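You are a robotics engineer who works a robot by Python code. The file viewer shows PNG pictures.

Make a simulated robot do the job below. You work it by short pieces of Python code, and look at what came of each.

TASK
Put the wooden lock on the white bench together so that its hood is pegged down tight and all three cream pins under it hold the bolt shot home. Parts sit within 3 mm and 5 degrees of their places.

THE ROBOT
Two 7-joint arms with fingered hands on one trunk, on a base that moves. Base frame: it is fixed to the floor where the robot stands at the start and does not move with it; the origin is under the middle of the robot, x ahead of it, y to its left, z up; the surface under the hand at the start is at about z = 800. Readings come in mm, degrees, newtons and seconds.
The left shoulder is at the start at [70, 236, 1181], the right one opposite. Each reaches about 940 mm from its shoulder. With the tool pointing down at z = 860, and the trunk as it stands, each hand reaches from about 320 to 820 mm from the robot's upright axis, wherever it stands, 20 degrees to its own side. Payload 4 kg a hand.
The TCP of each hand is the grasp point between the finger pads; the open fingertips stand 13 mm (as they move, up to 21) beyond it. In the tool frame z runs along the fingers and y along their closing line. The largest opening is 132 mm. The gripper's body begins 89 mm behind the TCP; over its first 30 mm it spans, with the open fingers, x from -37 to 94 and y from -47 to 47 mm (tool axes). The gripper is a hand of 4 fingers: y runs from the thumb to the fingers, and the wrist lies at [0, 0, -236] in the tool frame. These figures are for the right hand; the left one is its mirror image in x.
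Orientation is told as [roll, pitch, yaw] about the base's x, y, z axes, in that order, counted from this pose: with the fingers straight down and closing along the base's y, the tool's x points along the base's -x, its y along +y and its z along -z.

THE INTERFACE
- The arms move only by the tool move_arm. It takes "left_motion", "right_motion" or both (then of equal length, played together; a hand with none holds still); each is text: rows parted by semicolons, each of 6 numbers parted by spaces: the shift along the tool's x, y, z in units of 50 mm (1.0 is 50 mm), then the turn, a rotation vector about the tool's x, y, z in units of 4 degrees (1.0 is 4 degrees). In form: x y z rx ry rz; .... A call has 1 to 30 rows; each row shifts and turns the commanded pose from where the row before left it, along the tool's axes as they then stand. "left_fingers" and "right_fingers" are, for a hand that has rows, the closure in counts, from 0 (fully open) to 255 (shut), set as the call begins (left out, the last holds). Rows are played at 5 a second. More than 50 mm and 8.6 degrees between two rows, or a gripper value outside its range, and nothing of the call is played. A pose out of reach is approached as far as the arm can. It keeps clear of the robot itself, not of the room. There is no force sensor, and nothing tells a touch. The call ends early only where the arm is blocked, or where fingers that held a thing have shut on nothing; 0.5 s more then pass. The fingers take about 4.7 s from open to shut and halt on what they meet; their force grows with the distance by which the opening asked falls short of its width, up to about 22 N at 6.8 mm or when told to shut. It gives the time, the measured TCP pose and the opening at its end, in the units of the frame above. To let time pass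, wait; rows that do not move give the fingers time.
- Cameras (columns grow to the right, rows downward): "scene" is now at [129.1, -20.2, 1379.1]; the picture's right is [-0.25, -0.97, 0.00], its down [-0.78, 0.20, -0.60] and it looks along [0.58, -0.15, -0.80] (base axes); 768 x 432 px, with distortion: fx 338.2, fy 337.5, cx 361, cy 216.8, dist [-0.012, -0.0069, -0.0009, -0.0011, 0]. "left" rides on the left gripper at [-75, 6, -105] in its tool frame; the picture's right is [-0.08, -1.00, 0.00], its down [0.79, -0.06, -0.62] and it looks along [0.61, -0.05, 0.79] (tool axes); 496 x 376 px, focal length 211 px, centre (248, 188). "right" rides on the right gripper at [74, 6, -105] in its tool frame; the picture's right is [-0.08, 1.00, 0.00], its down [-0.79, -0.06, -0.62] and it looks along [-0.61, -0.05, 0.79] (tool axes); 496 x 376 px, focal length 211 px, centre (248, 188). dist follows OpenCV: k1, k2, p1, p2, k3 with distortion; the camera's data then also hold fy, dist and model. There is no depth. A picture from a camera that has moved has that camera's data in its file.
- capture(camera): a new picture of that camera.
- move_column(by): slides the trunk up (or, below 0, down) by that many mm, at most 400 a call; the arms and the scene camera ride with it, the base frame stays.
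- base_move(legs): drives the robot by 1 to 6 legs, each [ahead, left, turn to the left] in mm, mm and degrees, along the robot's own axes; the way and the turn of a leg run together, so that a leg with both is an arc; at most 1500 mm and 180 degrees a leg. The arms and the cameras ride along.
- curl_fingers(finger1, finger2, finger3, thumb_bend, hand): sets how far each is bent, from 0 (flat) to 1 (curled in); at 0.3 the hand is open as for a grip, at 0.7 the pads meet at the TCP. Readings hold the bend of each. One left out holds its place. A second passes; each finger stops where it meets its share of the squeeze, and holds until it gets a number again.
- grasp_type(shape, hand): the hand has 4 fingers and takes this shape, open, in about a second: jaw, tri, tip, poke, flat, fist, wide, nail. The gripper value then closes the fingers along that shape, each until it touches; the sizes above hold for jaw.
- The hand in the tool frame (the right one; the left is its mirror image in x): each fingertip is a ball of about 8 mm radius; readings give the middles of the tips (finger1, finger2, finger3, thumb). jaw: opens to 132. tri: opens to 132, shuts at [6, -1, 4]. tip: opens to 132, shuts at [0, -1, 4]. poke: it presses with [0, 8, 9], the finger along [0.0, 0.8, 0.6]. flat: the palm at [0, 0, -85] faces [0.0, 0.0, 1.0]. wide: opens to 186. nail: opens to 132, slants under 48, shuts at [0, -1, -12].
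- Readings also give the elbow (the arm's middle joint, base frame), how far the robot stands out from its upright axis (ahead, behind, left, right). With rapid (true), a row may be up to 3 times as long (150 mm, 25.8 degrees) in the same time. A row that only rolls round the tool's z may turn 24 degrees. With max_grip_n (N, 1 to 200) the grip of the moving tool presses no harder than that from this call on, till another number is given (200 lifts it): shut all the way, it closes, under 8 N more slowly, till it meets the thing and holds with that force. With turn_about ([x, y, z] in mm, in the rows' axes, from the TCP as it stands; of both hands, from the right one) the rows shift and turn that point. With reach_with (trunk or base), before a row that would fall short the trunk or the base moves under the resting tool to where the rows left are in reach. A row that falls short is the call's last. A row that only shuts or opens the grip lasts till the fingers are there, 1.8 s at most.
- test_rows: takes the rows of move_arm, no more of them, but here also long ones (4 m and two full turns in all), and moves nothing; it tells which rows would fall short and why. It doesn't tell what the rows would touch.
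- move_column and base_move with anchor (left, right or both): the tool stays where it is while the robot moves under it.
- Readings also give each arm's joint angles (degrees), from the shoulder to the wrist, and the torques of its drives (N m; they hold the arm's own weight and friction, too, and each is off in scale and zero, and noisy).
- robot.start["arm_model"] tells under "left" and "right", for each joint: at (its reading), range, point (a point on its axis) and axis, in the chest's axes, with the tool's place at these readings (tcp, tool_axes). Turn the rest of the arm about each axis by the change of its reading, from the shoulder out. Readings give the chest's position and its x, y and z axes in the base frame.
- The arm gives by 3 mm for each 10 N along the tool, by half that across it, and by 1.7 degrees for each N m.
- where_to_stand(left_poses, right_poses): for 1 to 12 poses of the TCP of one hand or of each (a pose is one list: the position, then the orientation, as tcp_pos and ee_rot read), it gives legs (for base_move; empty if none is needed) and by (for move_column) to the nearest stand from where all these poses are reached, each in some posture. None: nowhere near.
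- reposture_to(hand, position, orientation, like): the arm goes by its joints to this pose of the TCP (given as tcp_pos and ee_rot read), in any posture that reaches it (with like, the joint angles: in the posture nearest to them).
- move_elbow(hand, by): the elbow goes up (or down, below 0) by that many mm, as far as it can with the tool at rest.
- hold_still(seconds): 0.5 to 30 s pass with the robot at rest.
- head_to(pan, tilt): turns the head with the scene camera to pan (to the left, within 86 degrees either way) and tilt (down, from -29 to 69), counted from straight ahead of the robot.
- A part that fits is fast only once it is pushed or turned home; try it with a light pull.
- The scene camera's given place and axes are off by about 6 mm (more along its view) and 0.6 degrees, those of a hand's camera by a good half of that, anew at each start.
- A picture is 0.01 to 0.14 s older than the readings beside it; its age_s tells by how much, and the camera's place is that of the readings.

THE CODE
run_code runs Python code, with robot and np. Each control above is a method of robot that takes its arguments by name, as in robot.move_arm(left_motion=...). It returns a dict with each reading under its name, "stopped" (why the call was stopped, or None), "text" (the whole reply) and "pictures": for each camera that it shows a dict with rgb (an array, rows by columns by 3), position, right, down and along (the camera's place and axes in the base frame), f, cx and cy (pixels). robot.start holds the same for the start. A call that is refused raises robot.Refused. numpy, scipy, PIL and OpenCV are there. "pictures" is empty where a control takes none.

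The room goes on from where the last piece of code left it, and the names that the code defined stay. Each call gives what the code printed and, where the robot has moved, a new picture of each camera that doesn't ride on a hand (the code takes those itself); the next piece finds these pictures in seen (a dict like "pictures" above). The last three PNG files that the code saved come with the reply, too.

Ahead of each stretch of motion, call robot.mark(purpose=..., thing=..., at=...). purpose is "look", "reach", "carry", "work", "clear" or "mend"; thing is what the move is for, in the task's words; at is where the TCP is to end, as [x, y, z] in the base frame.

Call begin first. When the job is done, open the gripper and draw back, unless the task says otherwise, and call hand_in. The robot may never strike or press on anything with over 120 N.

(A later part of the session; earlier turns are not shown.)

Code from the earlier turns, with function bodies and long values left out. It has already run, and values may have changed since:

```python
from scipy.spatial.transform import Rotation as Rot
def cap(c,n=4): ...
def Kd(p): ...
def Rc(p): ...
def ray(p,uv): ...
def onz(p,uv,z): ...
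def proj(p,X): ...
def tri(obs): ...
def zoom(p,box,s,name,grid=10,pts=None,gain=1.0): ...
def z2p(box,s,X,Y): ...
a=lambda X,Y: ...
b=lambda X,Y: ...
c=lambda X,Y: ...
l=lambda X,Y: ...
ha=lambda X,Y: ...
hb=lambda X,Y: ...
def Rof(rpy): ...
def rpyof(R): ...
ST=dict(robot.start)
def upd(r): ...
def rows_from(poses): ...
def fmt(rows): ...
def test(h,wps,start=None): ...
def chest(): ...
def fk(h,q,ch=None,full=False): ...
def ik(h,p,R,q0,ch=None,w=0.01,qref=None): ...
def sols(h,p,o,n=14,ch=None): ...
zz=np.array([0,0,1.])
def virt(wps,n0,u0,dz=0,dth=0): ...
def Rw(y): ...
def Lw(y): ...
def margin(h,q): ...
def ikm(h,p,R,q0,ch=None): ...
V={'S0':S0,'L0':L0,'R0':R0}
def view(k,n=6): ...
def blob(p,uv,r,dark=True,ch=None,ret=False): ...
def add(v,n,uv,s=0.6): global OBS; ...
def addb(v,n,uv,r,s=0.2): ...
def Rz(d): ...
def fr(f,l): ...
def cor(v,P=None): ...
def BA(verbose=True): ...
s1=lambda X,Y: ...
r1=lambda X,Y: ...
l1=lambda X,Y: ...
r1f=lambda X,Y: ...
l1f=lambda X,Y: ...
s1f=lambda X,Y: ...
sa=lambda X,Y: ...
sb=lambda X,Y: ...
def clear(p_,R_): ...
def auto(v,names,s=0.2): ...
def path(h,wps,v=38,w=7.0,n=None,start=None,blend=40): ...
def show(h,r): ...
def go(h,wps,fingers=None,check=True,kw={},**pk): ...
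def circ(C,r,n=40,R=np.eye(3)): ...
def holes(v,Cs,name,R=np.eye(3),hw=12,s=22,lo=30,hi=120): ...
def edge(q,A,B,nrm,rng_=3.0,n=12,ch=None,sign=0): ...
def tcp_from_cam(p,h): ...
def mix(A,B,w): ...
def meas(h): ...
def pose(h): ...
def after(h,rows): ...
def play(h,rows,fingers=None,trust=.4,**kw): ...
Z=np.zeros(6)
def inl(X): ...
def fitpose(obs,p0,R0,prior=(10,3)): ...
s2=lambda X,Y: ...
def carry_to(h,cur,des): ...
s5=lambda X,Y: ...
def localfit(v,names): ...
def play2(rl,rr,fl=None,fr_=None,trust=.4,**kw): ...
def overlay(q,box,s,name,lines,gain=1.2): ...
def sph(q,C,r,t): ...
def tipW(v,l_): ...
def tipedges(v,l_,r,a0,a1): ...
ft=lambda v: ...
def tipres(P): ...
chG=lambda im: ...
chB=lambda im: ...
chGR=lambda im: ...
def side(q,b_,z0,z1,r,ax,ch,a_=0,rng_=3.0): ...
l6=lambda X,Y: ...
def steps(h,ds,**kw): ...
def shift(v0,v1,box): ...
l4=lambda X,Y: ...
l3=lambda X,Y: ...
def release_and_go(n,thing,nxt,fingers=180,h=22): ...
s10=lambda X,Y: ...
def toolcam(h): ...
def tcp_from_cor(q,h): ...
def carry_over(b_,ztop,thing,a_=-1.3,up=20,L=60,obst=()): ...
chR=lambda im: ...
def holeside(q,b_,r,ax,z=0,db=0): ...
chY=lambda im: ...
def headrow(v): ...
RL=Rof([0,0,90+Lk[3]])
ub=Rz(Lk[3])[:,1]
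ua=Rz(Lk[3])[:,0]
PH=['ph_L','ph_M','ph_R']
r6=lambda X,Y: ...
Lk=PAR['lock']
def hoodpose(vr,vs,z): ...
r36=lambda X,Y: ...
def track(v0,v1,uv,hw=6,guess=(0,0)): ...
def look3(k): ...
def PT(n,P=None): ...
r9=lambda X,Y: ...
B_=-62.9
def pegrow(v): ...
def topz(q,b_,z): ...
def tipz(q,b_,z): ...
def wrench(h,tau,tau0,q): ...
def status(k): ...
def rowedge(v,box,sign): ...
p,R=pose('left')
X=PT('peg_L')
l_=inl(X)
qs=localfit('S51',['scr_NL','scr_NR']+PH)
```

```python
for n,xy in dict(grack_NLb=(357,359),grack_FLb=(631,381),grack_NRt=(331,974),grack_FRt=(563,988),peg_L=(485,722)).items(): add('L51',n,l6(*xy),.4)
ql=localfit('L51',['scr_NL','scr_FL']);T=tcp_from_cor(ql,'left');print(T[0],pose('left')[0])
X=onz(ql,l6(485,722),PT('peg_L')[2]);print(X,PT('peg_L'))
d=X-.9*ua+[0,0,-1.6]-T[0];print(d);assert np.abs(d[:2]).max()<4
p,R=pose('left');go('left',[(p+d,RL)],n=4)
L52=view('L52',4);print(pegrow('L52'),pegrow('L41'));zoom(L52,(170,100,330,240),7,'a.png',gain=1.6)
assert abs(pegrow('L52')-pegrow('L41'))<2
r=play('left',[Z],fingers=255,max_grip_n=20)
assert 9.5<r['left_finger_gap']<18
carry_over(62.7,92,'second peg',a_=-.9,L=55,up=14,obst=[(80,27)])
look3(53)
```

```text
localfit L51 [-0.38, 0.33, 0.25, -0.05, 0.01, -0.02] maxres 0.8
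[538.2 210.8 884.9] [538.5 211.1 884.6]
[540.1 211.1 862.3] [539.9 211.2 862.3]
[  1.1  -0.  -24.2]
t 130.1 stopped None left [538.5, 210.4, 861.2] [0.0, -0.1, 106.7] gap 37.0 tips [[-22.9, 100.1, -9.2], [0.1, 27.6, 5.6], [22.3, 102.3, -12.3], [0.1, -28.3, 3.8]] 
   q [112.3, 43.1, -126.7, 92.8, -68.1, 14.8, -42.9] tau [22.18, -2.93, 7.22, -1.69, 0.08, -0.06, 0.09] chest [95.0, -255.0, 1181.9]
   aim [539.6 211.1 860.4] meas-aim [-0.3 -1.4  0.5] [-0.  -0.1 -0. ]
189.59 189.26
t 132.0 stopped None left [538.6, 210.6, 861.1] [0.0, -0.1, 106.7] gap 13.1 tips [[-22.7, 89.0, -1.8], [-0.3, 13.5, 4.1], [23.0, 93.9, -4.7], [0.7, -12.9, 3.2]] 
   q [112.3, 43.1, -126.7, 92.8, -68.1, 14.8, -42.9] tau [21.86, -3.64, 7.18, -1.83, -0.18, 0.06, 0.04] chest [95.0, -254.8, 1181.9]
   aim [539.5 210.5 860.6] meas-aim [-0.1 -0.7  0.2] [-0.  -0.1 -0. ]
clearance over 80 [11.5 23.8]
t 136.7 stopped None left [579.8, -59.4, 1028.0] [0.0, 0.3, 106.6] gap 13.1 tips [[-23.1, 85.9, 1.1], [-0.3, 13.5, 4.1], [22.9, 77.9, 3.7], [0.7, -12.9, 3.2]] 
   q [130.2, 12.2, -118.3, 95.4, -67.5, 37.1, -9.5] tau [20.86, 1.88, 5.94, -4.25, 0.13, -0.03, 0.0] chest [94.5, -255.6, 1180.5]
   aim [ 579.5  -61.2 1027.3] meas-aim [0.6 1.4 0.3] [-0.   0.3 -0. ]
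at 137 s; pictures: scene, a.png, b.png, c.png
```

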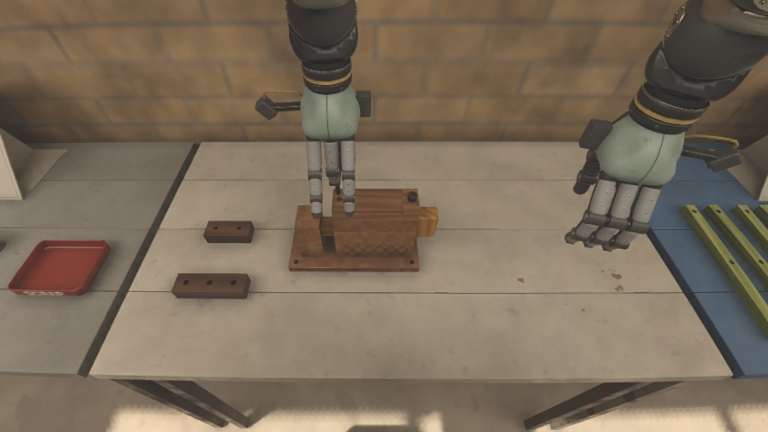

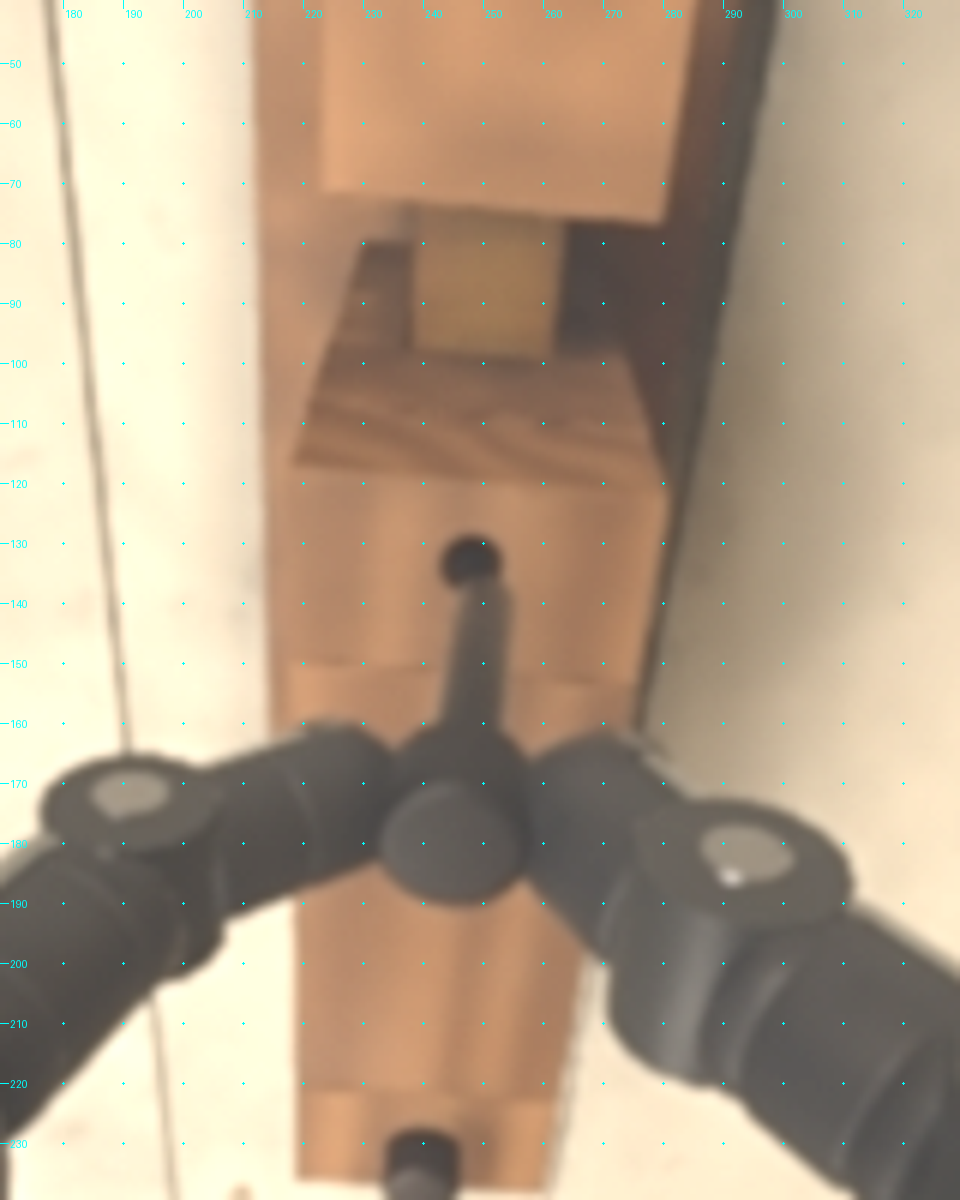

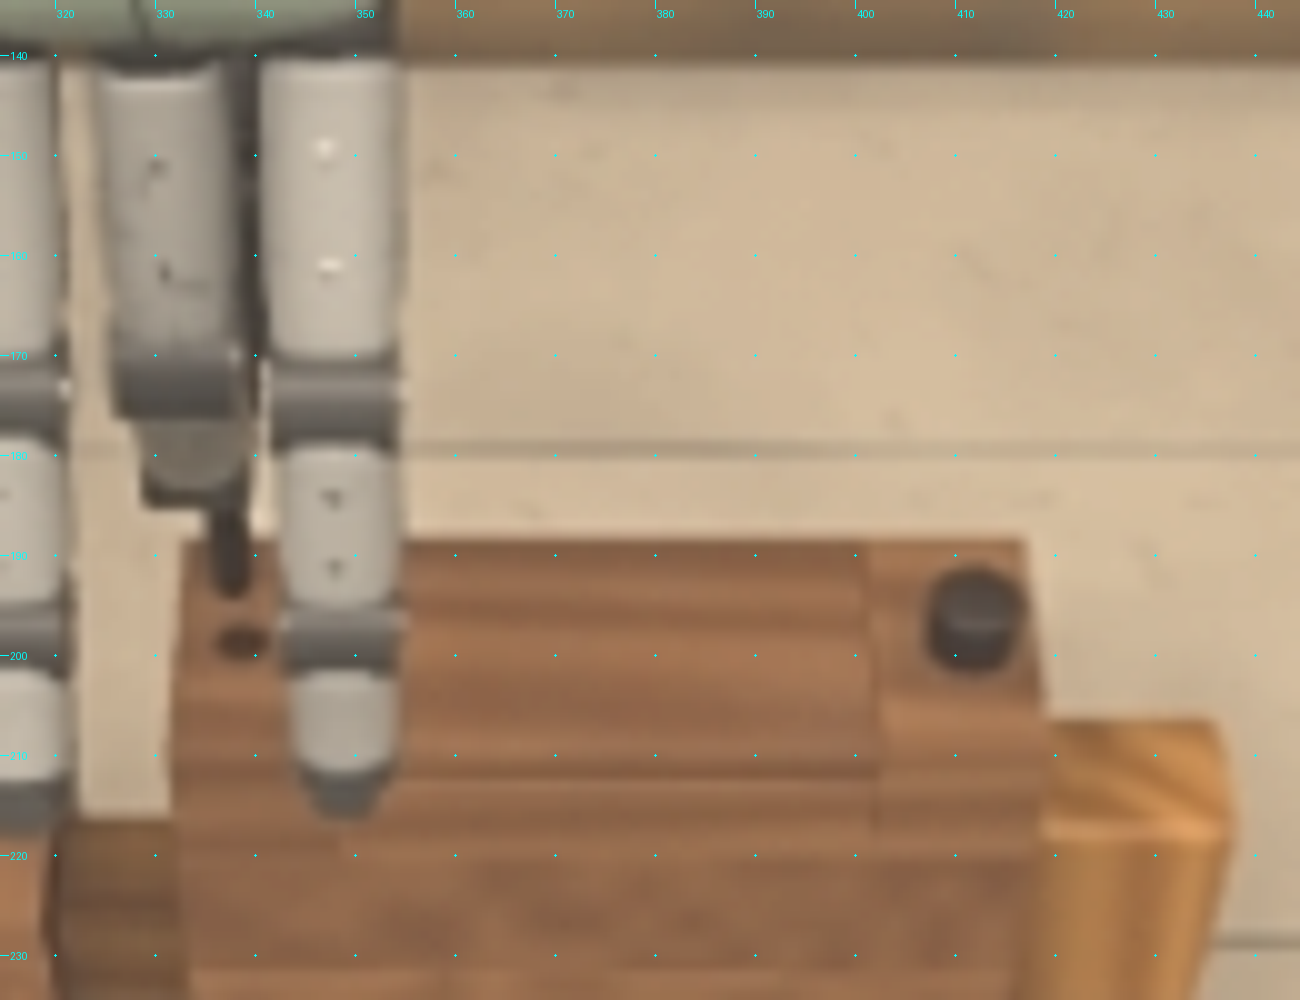

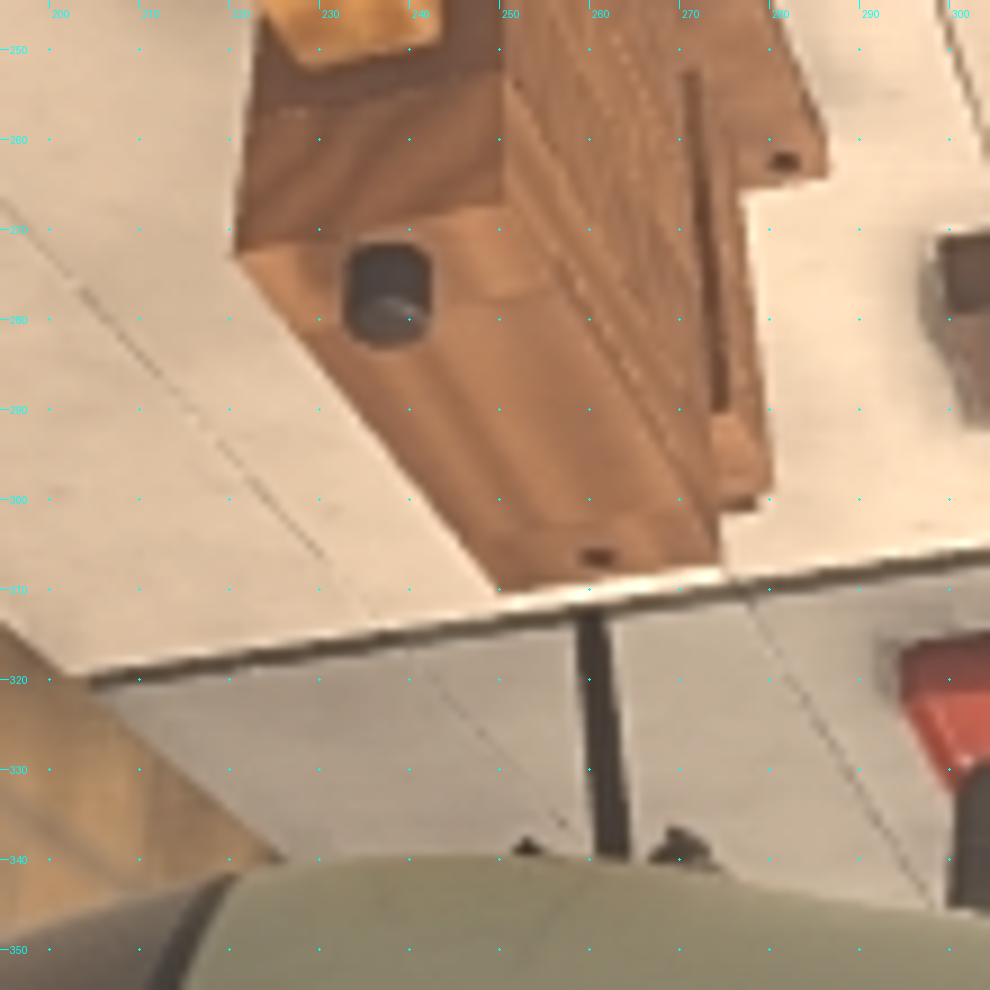

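```python
B_=62.9
def pegaxis(k,hole,a0=lambda z:0,zs=(43,49,55,61,67,73)):
    add('L%d'%k,'H_L',hole,.2)
    ql=localfit('L%d'%k,[]);qs=localfit('S%d'%k,['scr_NL','scr_NR']+PH);qr=localfit('R%d'%k,['H_L','scr_NR','scr_FR'])
    print('hole a',holeside(ql,B_,4.3,'a',z=26.3,db=1))
    A=[(z,side(ql,B_,z-1.5,z+1.5,3.7,'a',chR,a_=a0(z),rng_=2.4)[0]) for z in zs];print(A);fa=np.polyfit(*zip(*A),1)
    print('lean a',np.degrees(fa[0]),'a at 40',np.polyval(fa,40))
    print('R',[(z,side(qr,B_,z-3,z+3,4,'a',chR,a_=a0(z),rng_=2.6)) for z in zs[1::2]])
    return ql,qs,qr,fa
for n,xy in dict(HC_NL=(290,464),HC_FL=(671,490),keep_NR=(322,191),keep_FR=(663,224)).items(): add('L53',n,l6(*xy),.5)
ql,qs,qr,fa=pegaxis(53,l6(471,563),lambda z:2.3-(z-40)*.07)
print('b',[(z,side(qs,B_,z-2,z+2,3.7,'b',chR,a_=np.polyval(fa,z),rng_=2.4)) for z in(44,48,53,56)])
print('head',[inl(onz(ql,l6(457,845),Lk[2]+z)) for z in(94,95,96)],'tcp',inl(tcp_from_cor(ql,'left')[0]))
print('tip',[inl(onz(qs,s10(233,601),Lk[2]+z)) for z in(38,39,40,41)])
```

```text
localfit L53 [-0.47, 0.31, 0.2, -0.02, -0.03, -0.01] maxres 2.0
  localfit S53 [0.01, -0.0, 0.01, -0.0, 0.0, 0.02] maxres 0.3
  localfit R53 [-0.17, -0.31, 0.74, 0.11, -0.02, 0.1] maxres 3.6
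hole a (0.01, 8.1)
[(43, 1.75), (49, 1.3), (55, 0.97), (61, 0.55), (67, 0.15), (73, -0.35)]
lean a -3.9206683409666336 a at 40 1.9600476190476206
R [(49, (2.1, 7.5)), (61, (1.04, 7.5)), (73, (0.02, 7.5))]
b [(44, (0.66, 6.7)), (48, (0.7, 6.9)), (53, (0.71, 7.4)), (56, (0.67, 7.4))]
head [array([-1.2, 63. , 94. ]), array([-1.2, 63.7, 95. ]), array([-1.3, 64.4, 96. ])] tcp [-0.2 63.1 92. ]
tip [array([-0.7, 63.6, 38. ]), array([-1.6, 63.5, 39. ]), array([-2.6, 63.4, 40. ]), array([-3.5, 63.2, 41. ])]
at 137 s; pictures: none, as the robot has not moved
```

```python
tip=fr(Lk,[2.03,B_+.65,39]);Rp=Rot.from_rotvec(-3.9*ub,degrees=True).as_matrix()
tp,tR=carry_to('left',(tip,Rp),(fr(Lk,[0,B_,32]),np.eye(3)))
robot.mark(purpose='carry',thing='second peg',at=(tp-43*zz).tolist())
go('left',[(tp,tR)],n=4)
look3(54)
```

```text
t 137.8 stopped None left [580.1, -59.4, 1019.6] [3.7, 0.0, 106.8] gap 13.1 tips [[-23.2, 85.9, -0.3], [-0.3, 13.5, 4.1], [22.9, 77.9, 3.7], [0.7, -12.9, 3.2]] 
   q [128.9, 10.5, -119.6, 91.5, -68.4, 40.9, -12.3] tau [22.03, 1.85, 5.97, -4.2, 0.01, 0.01, 0.08] chest [94.6, -255.6, 1180.5]
   aim [ 581.4  -60.7 1020.5] meas-aim [-0.8  0.6 -0.6] [-0.2 -0.1  0.1]
at 138 s; pictures: scene, a.png, b.png, c.png
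```

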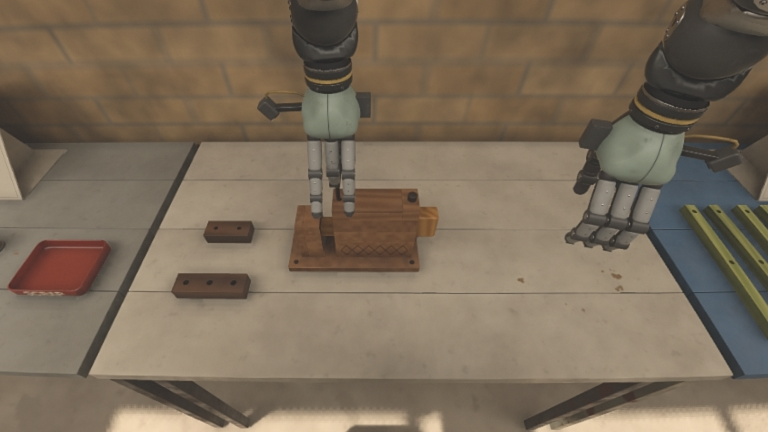

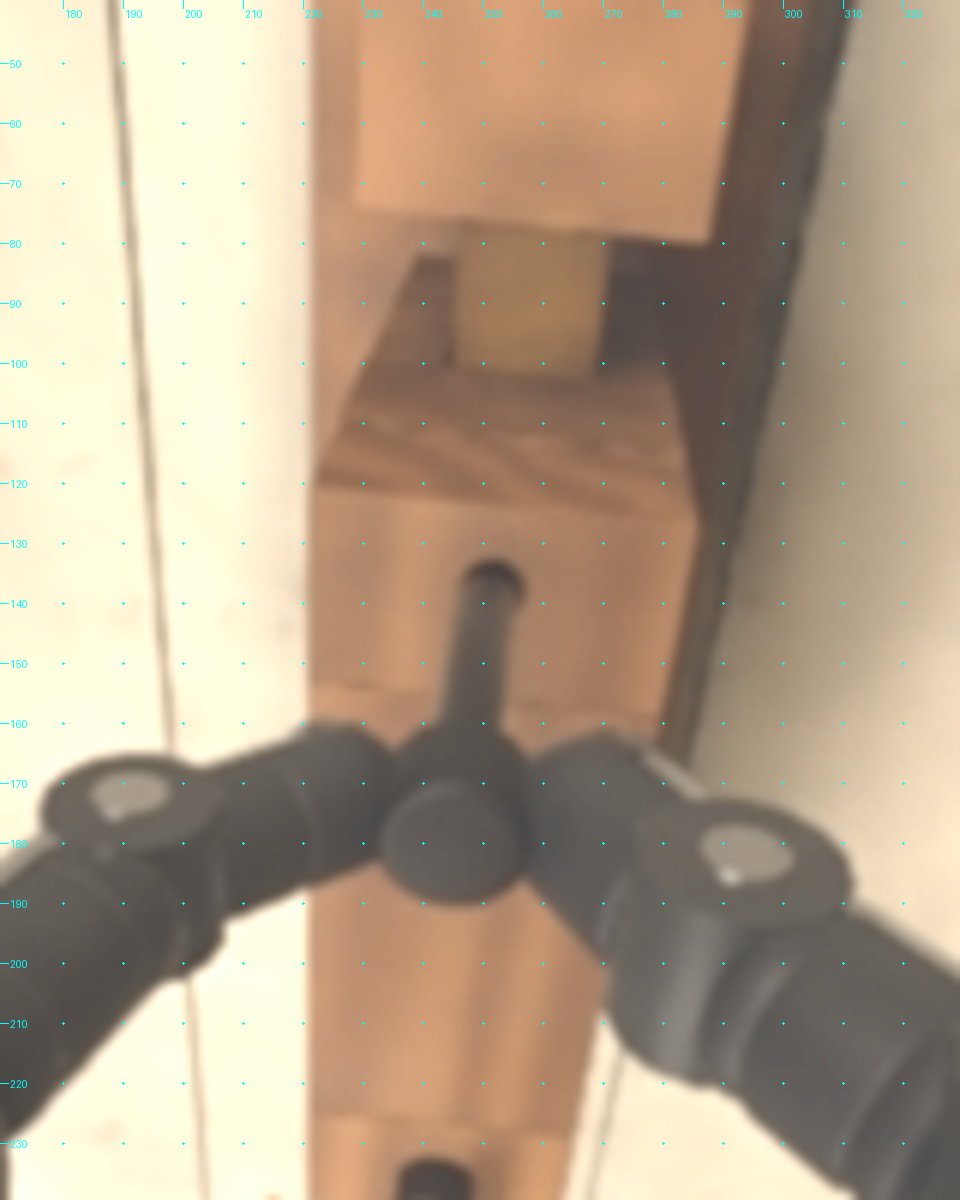

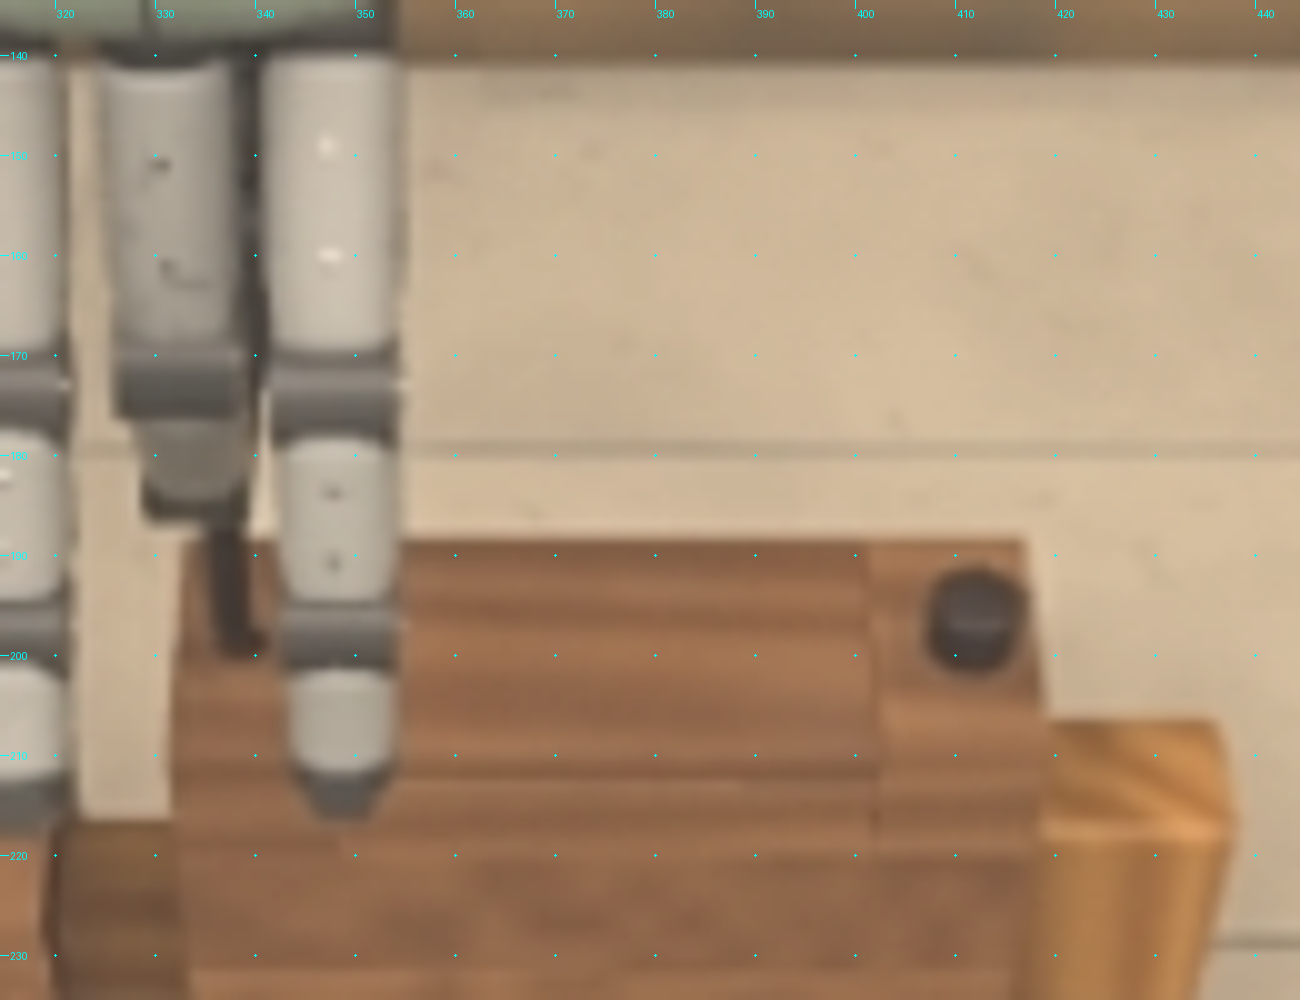

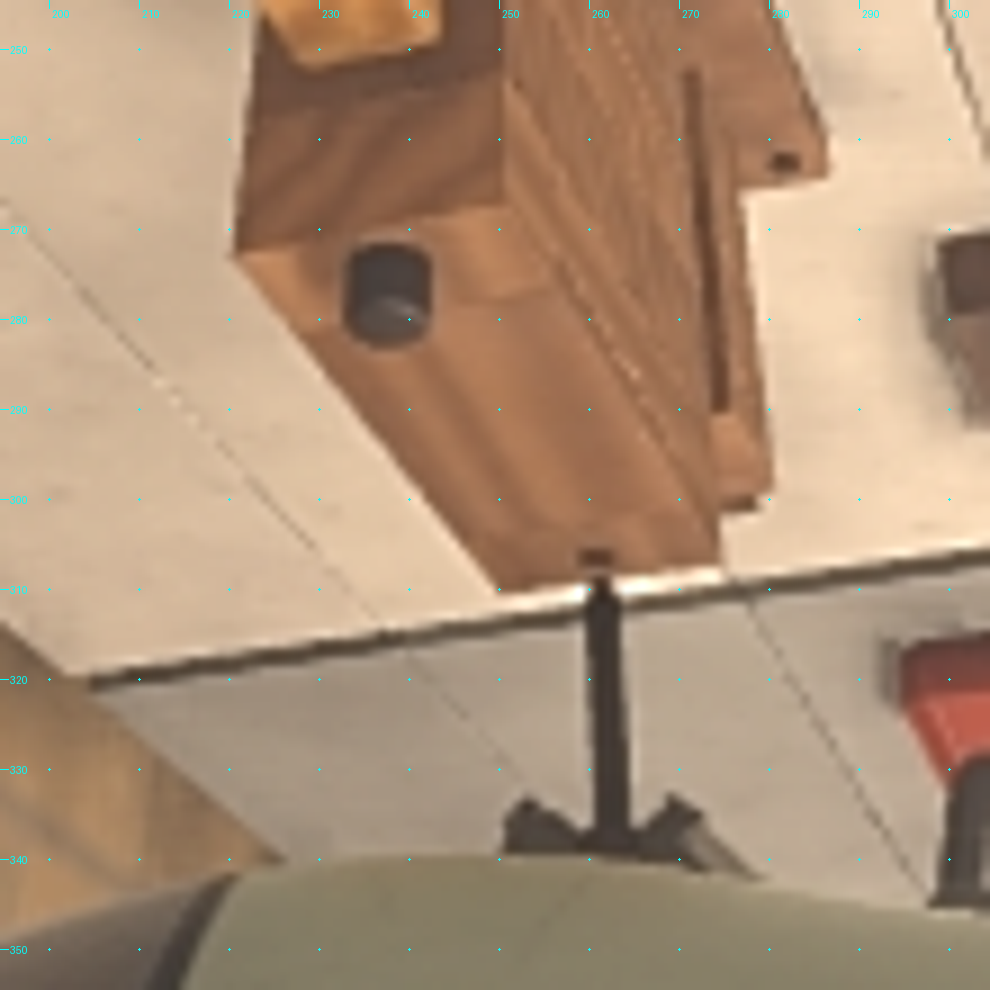

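```python
for n,xy in dict(HC_NL=(311,484),HC_FL=(701,520),keep_NR=(354,204),keep_FR=(711,246)).items(): add('L54',n,l6(*xy),.5)
ql,qs,qr,fa=pegaxis(54,l6(494,589),lambda z:-.5,zs=(38,43,49,55,61,67))
print('b',[(z,side(qs,B_,z-2,z+2,3.7,'b',chR,a_=np.polyval(fa,z),rng_=2.4)) for z in(36,40,44,48)],'tcp',inl(tcp_from_cor(ql,'left')[0]))
```

```text
localfit L54 [-0.29, -0.54, -0.01, 0.04, -0.01, -0.0] maxres 1.7
  localfit S54 [-0.0, -0.01, 0.05, 0.0, 0.0, 0.01] maxres 0.2
  localfit R54 [-0.04, -0.37, 0.17, 0.08, -0.0, 0.03] maxres 1.0
hole a (-0.19, 8.5)
[(38, -0.87), (43, -0.93), (49, -0.87), (55, -0.78), (61, -0.81), (67, -0.73)]
lean a 0.3253383097455742 a at 40 -0.9007517337031898
R [(43, (-0.63, 7.7)), (55, (-0.87, 7.8)), (67, (-1.14, 7.5))]
b [(36, (1.17, 6.9)), (40, (1.16, 7.0)), (44, (1.03, 7.0)), (48, (0.94, 7.0))] tcp [ 0.4 63.  84.6]
at 138 s; pictures: none, as the robot has not moved
```

```python
steps('left',[(.75,-1.2,-1.5),(.8,-1.3,-3.5),(.8,-1.3,-6),(.8,-1.3,-9),(.8,-1.3,-13),(.8,-1.3,-16)],trust=.3)
look3(55);tau0=np.array(ST['left_joint torques']);q,m=status(55)
qs=localfit('S55',['scr_NL','scr_NR']+PH);print('b',[(z,side(qs,B_,z-2,z+2,3.7,'b',chR,rng_=2.4)) for z in(28,32,35)])
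qr=localfit('R55',['scr_NR','scr_FR']);qr=dict(cor('R54'));qr['rgb']=V['R55']['rgb'];print('R',[(z,side(qr,B_,z-3,z+3,4,'a',chR,rng_=2.6)) for z in (44,52)])
```

```text
t 139.4 stopped None left [582.5, -61.4, 1004.2] [3.6, 0.1, 106.8] gap 13.1 tips [[-23.2, 85.9, -0.3], [-0.3, 13.5, 4.1], [22.9, 77.9, 3.7], [0.7, -12.9, 3.2]] 
   q [127.1, 10.3, -119.8, 91.8, -67.5, 39.1, -11.6] tau [21.4, 1.11, 5.95, -4.13, 0.11, 0.0, 0.1] chest [94.7, -255.5, 1180.5]
   aim [ 582.2  -61.5 1004.2] meas-aim [ 0.1 -0.6  0.3] [-0.2  0.  -0. ]
tcp [ 1.6 60.9 69.2] pegrow 190.21 force [0. 0. 0.]
  localfit S55 [0.01, -0.0, 0.01, -0.0, 0.0, 0.01] maxres 0.2
b [(28, (-0.44, 8.5)), (32, (-0.94, 7.8)), (35, (-0.99, 7.6))]
  localfit R55 [0.06, -0.39, 0.04, 0.07, 0.01, 0.01] maxres 0.8
R [(44, (1.37, 7.8)), (52, (1.35, 7.8))]
at 139 s; pictures: scene, a.png, b.png, c.png
```

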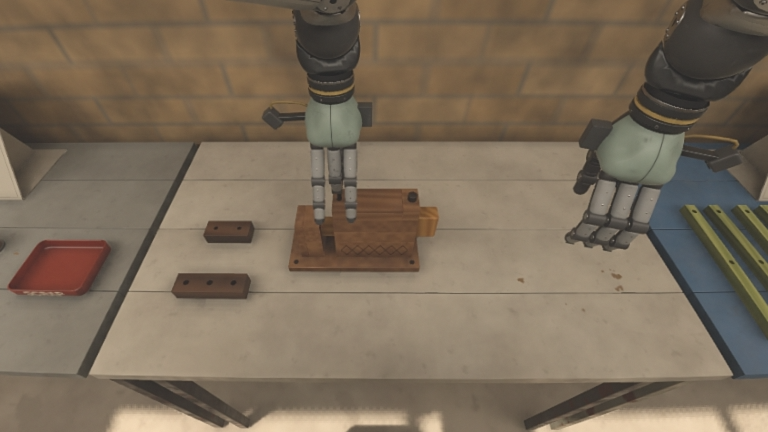

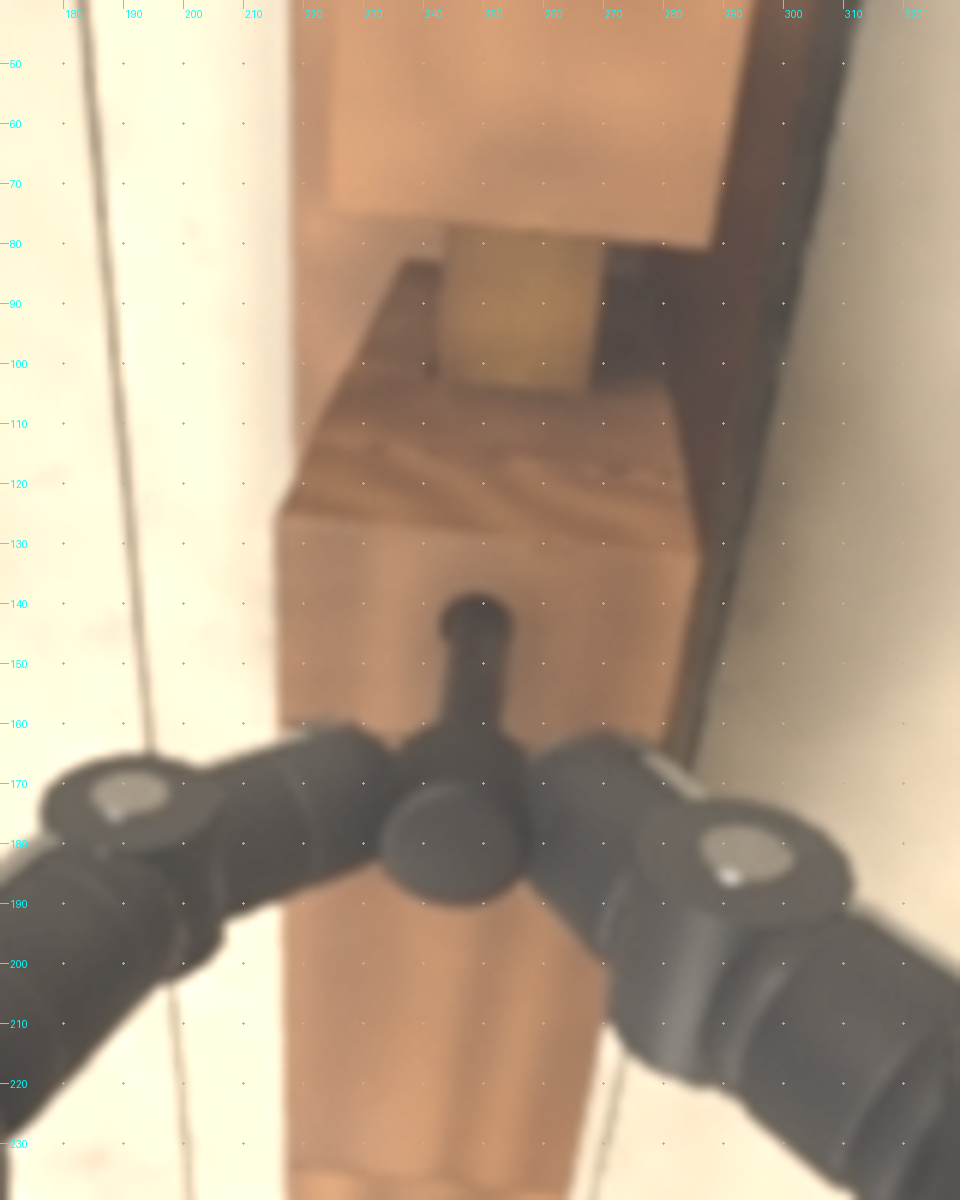

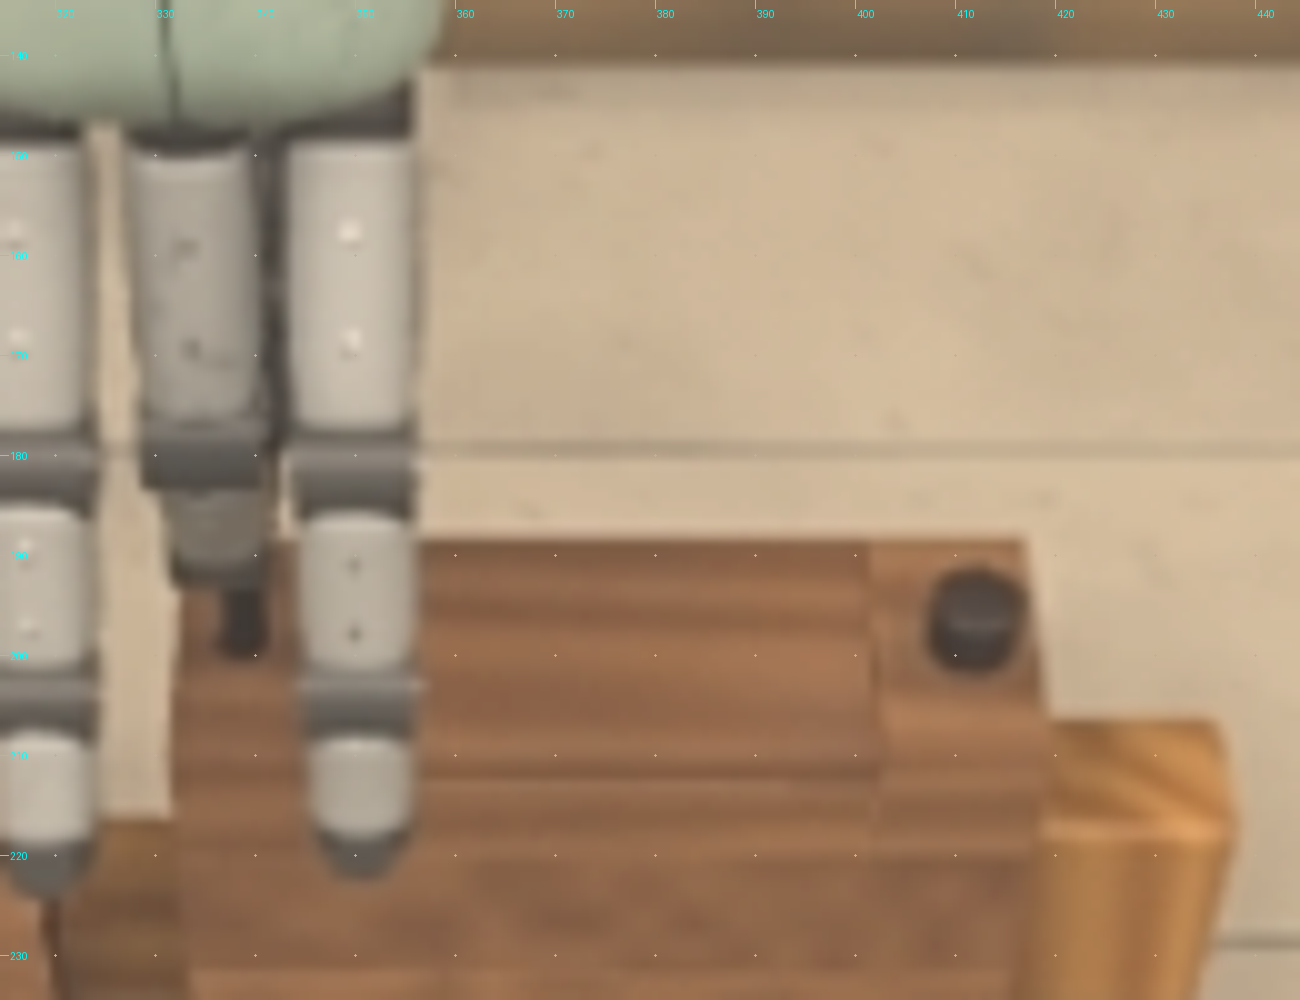

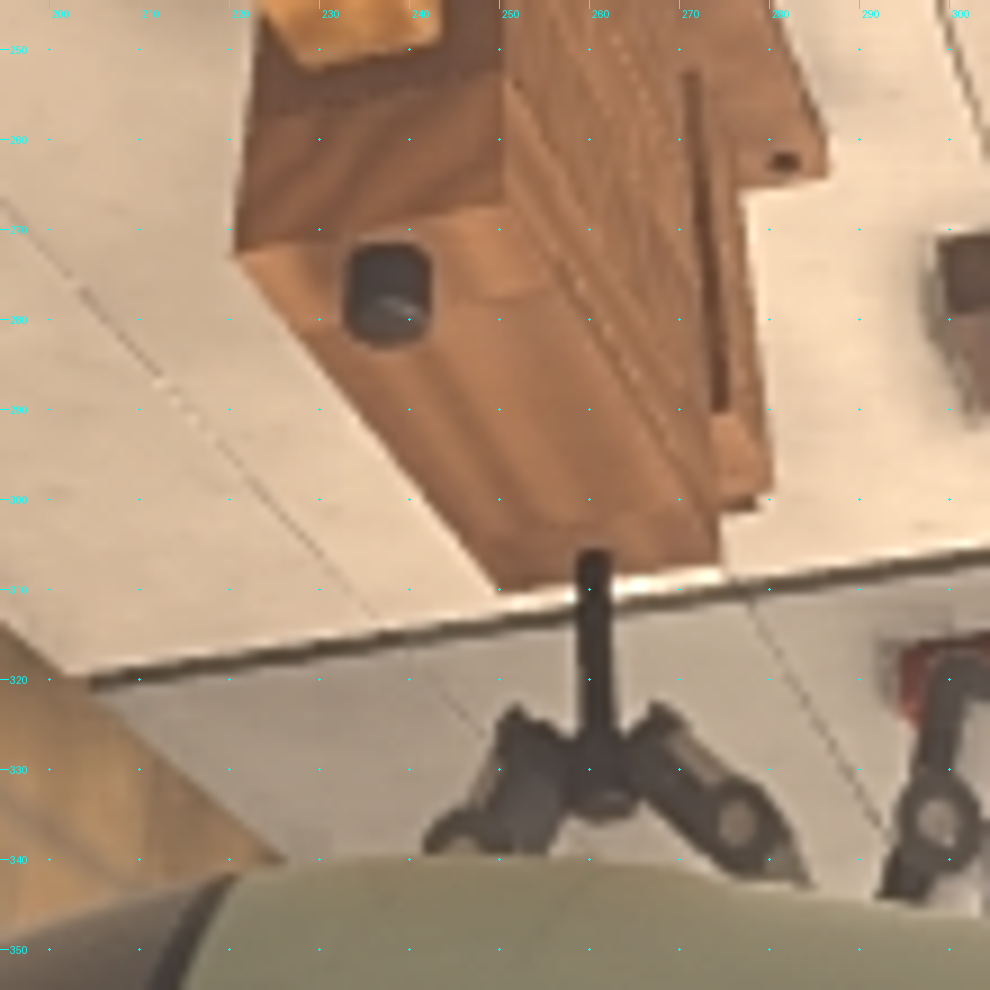

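```python
robot.mark(purpose='work',thing='second peg',at=fr(Lk,[1,62,42]).tolist())
steps('left',[(-.3,.5,-4),(-.4,.6,-9),(-.4,.6,-13),(-.4,.6,-16),(-.4,.6,-18.5),(-.4,.6,-21),(-.4,.6,-23)],trust=0)
look3(56);q,m=status(56)
```

```text
t 141.3 stopped None left [581.6, -61.6, 986.8] [3.5, 0.2, 106.7] gap 13.8 tips [[-23.6, 87.1, 0.3], [-0.3, 13.5, 4.1], [22.9, 77.9, 3.7], [0.7, -12.9, 3.2]] 
   q [125.1, 10.8, -119.9, 92.6, -66.5, 36.7, -10.7] tau [15.9, 0.43, 2.75, -2.07, -0.06, 0.0, 0.02] chest [93.4, -258.2, 1180.1]
   aim [581.7 -61.2 981.3] meas-aim [ 0.4 -0.5  5.4] [-0.3  0.1  0.1]
tcp [ 1.5 61.4 51.4] pegrow 191.75 force [ -0.7   0.7 -11.6]
at 141 s; pictures: scene, a.png, b.png, c.png
```

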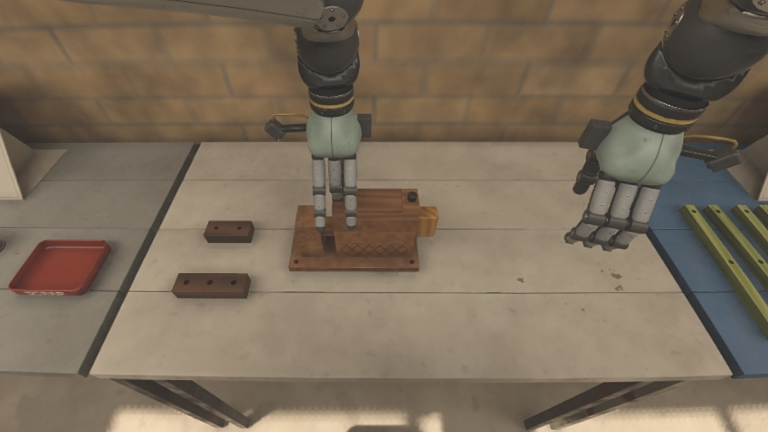

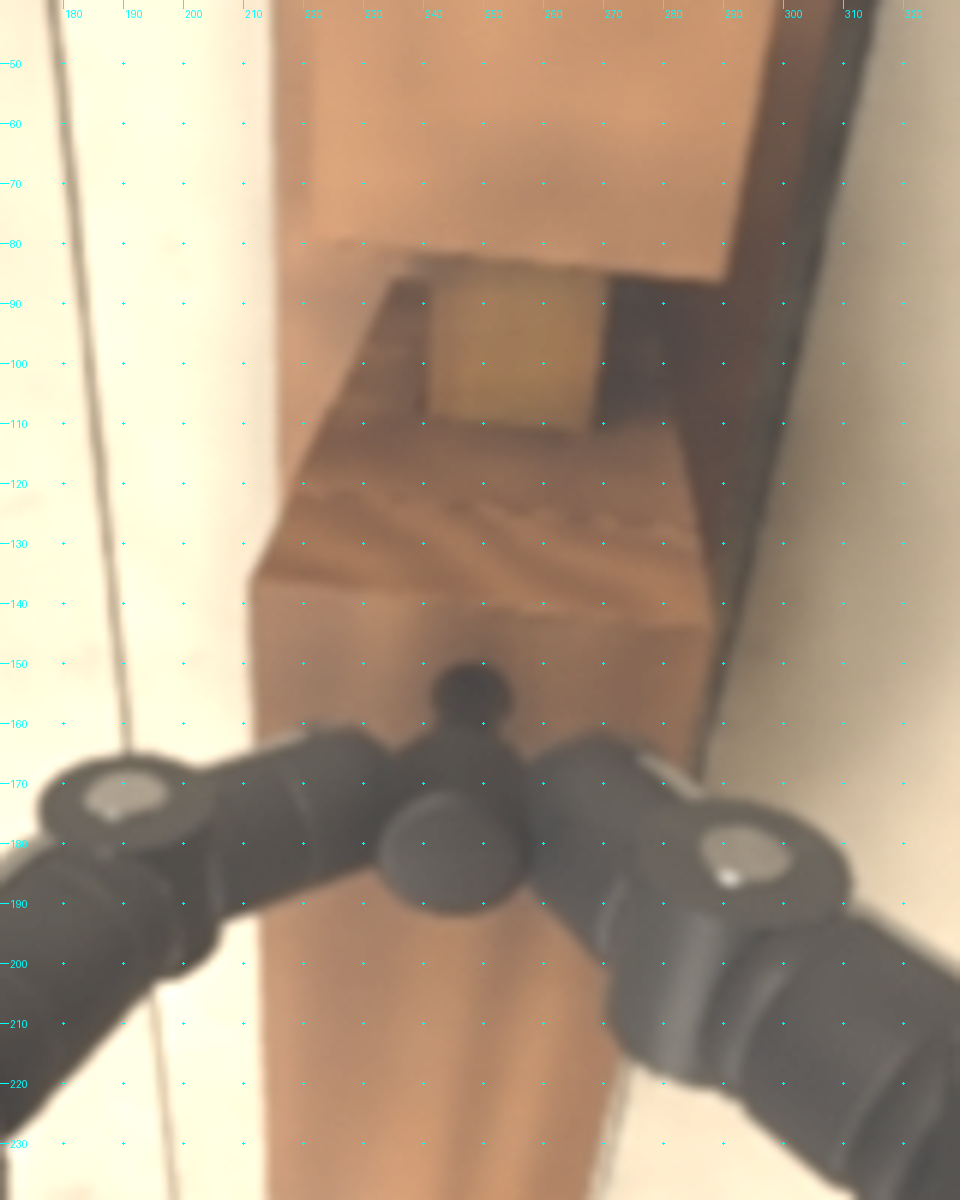

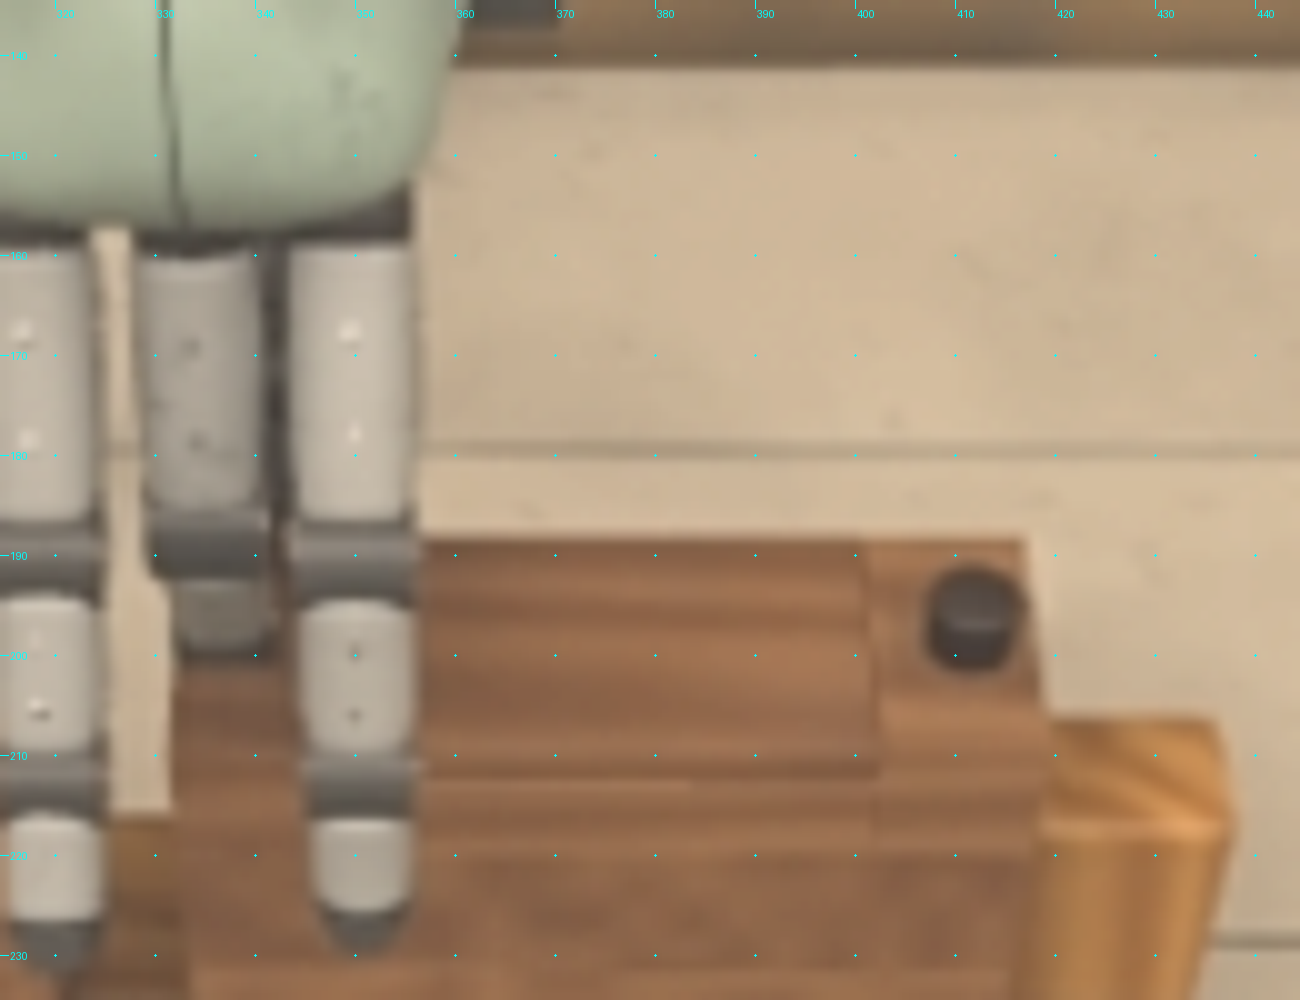

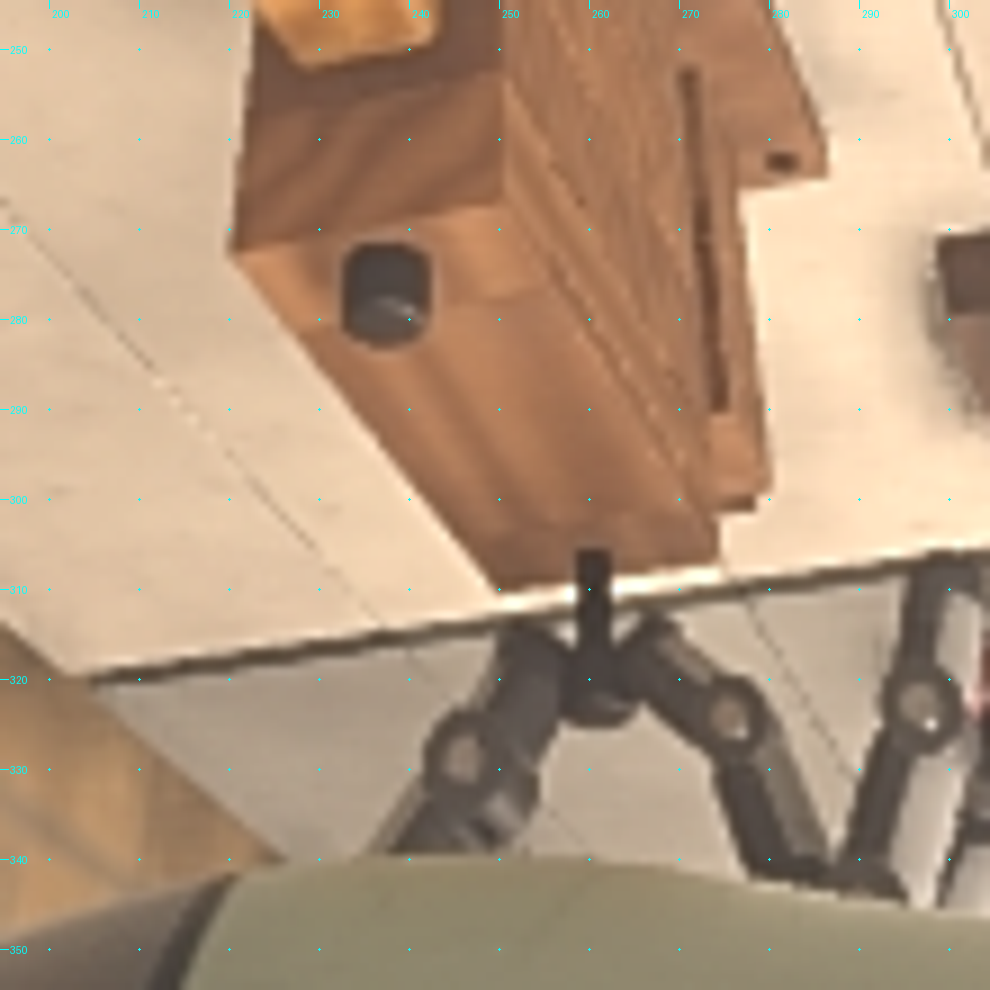

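```python
print(inl(pose('left')[0]), inl(meas('left')[0]))
look3(57); status(57)
```

```text
[ 1.3 62.  46. ] [ 1.5 61.4 51.4]
tcp [ 1.5 61.4 51.4] pegrow 191.75 force [ -0.7   0.7 -11.6]
at 141 s; pictures: a.png, b.png, c.png
```

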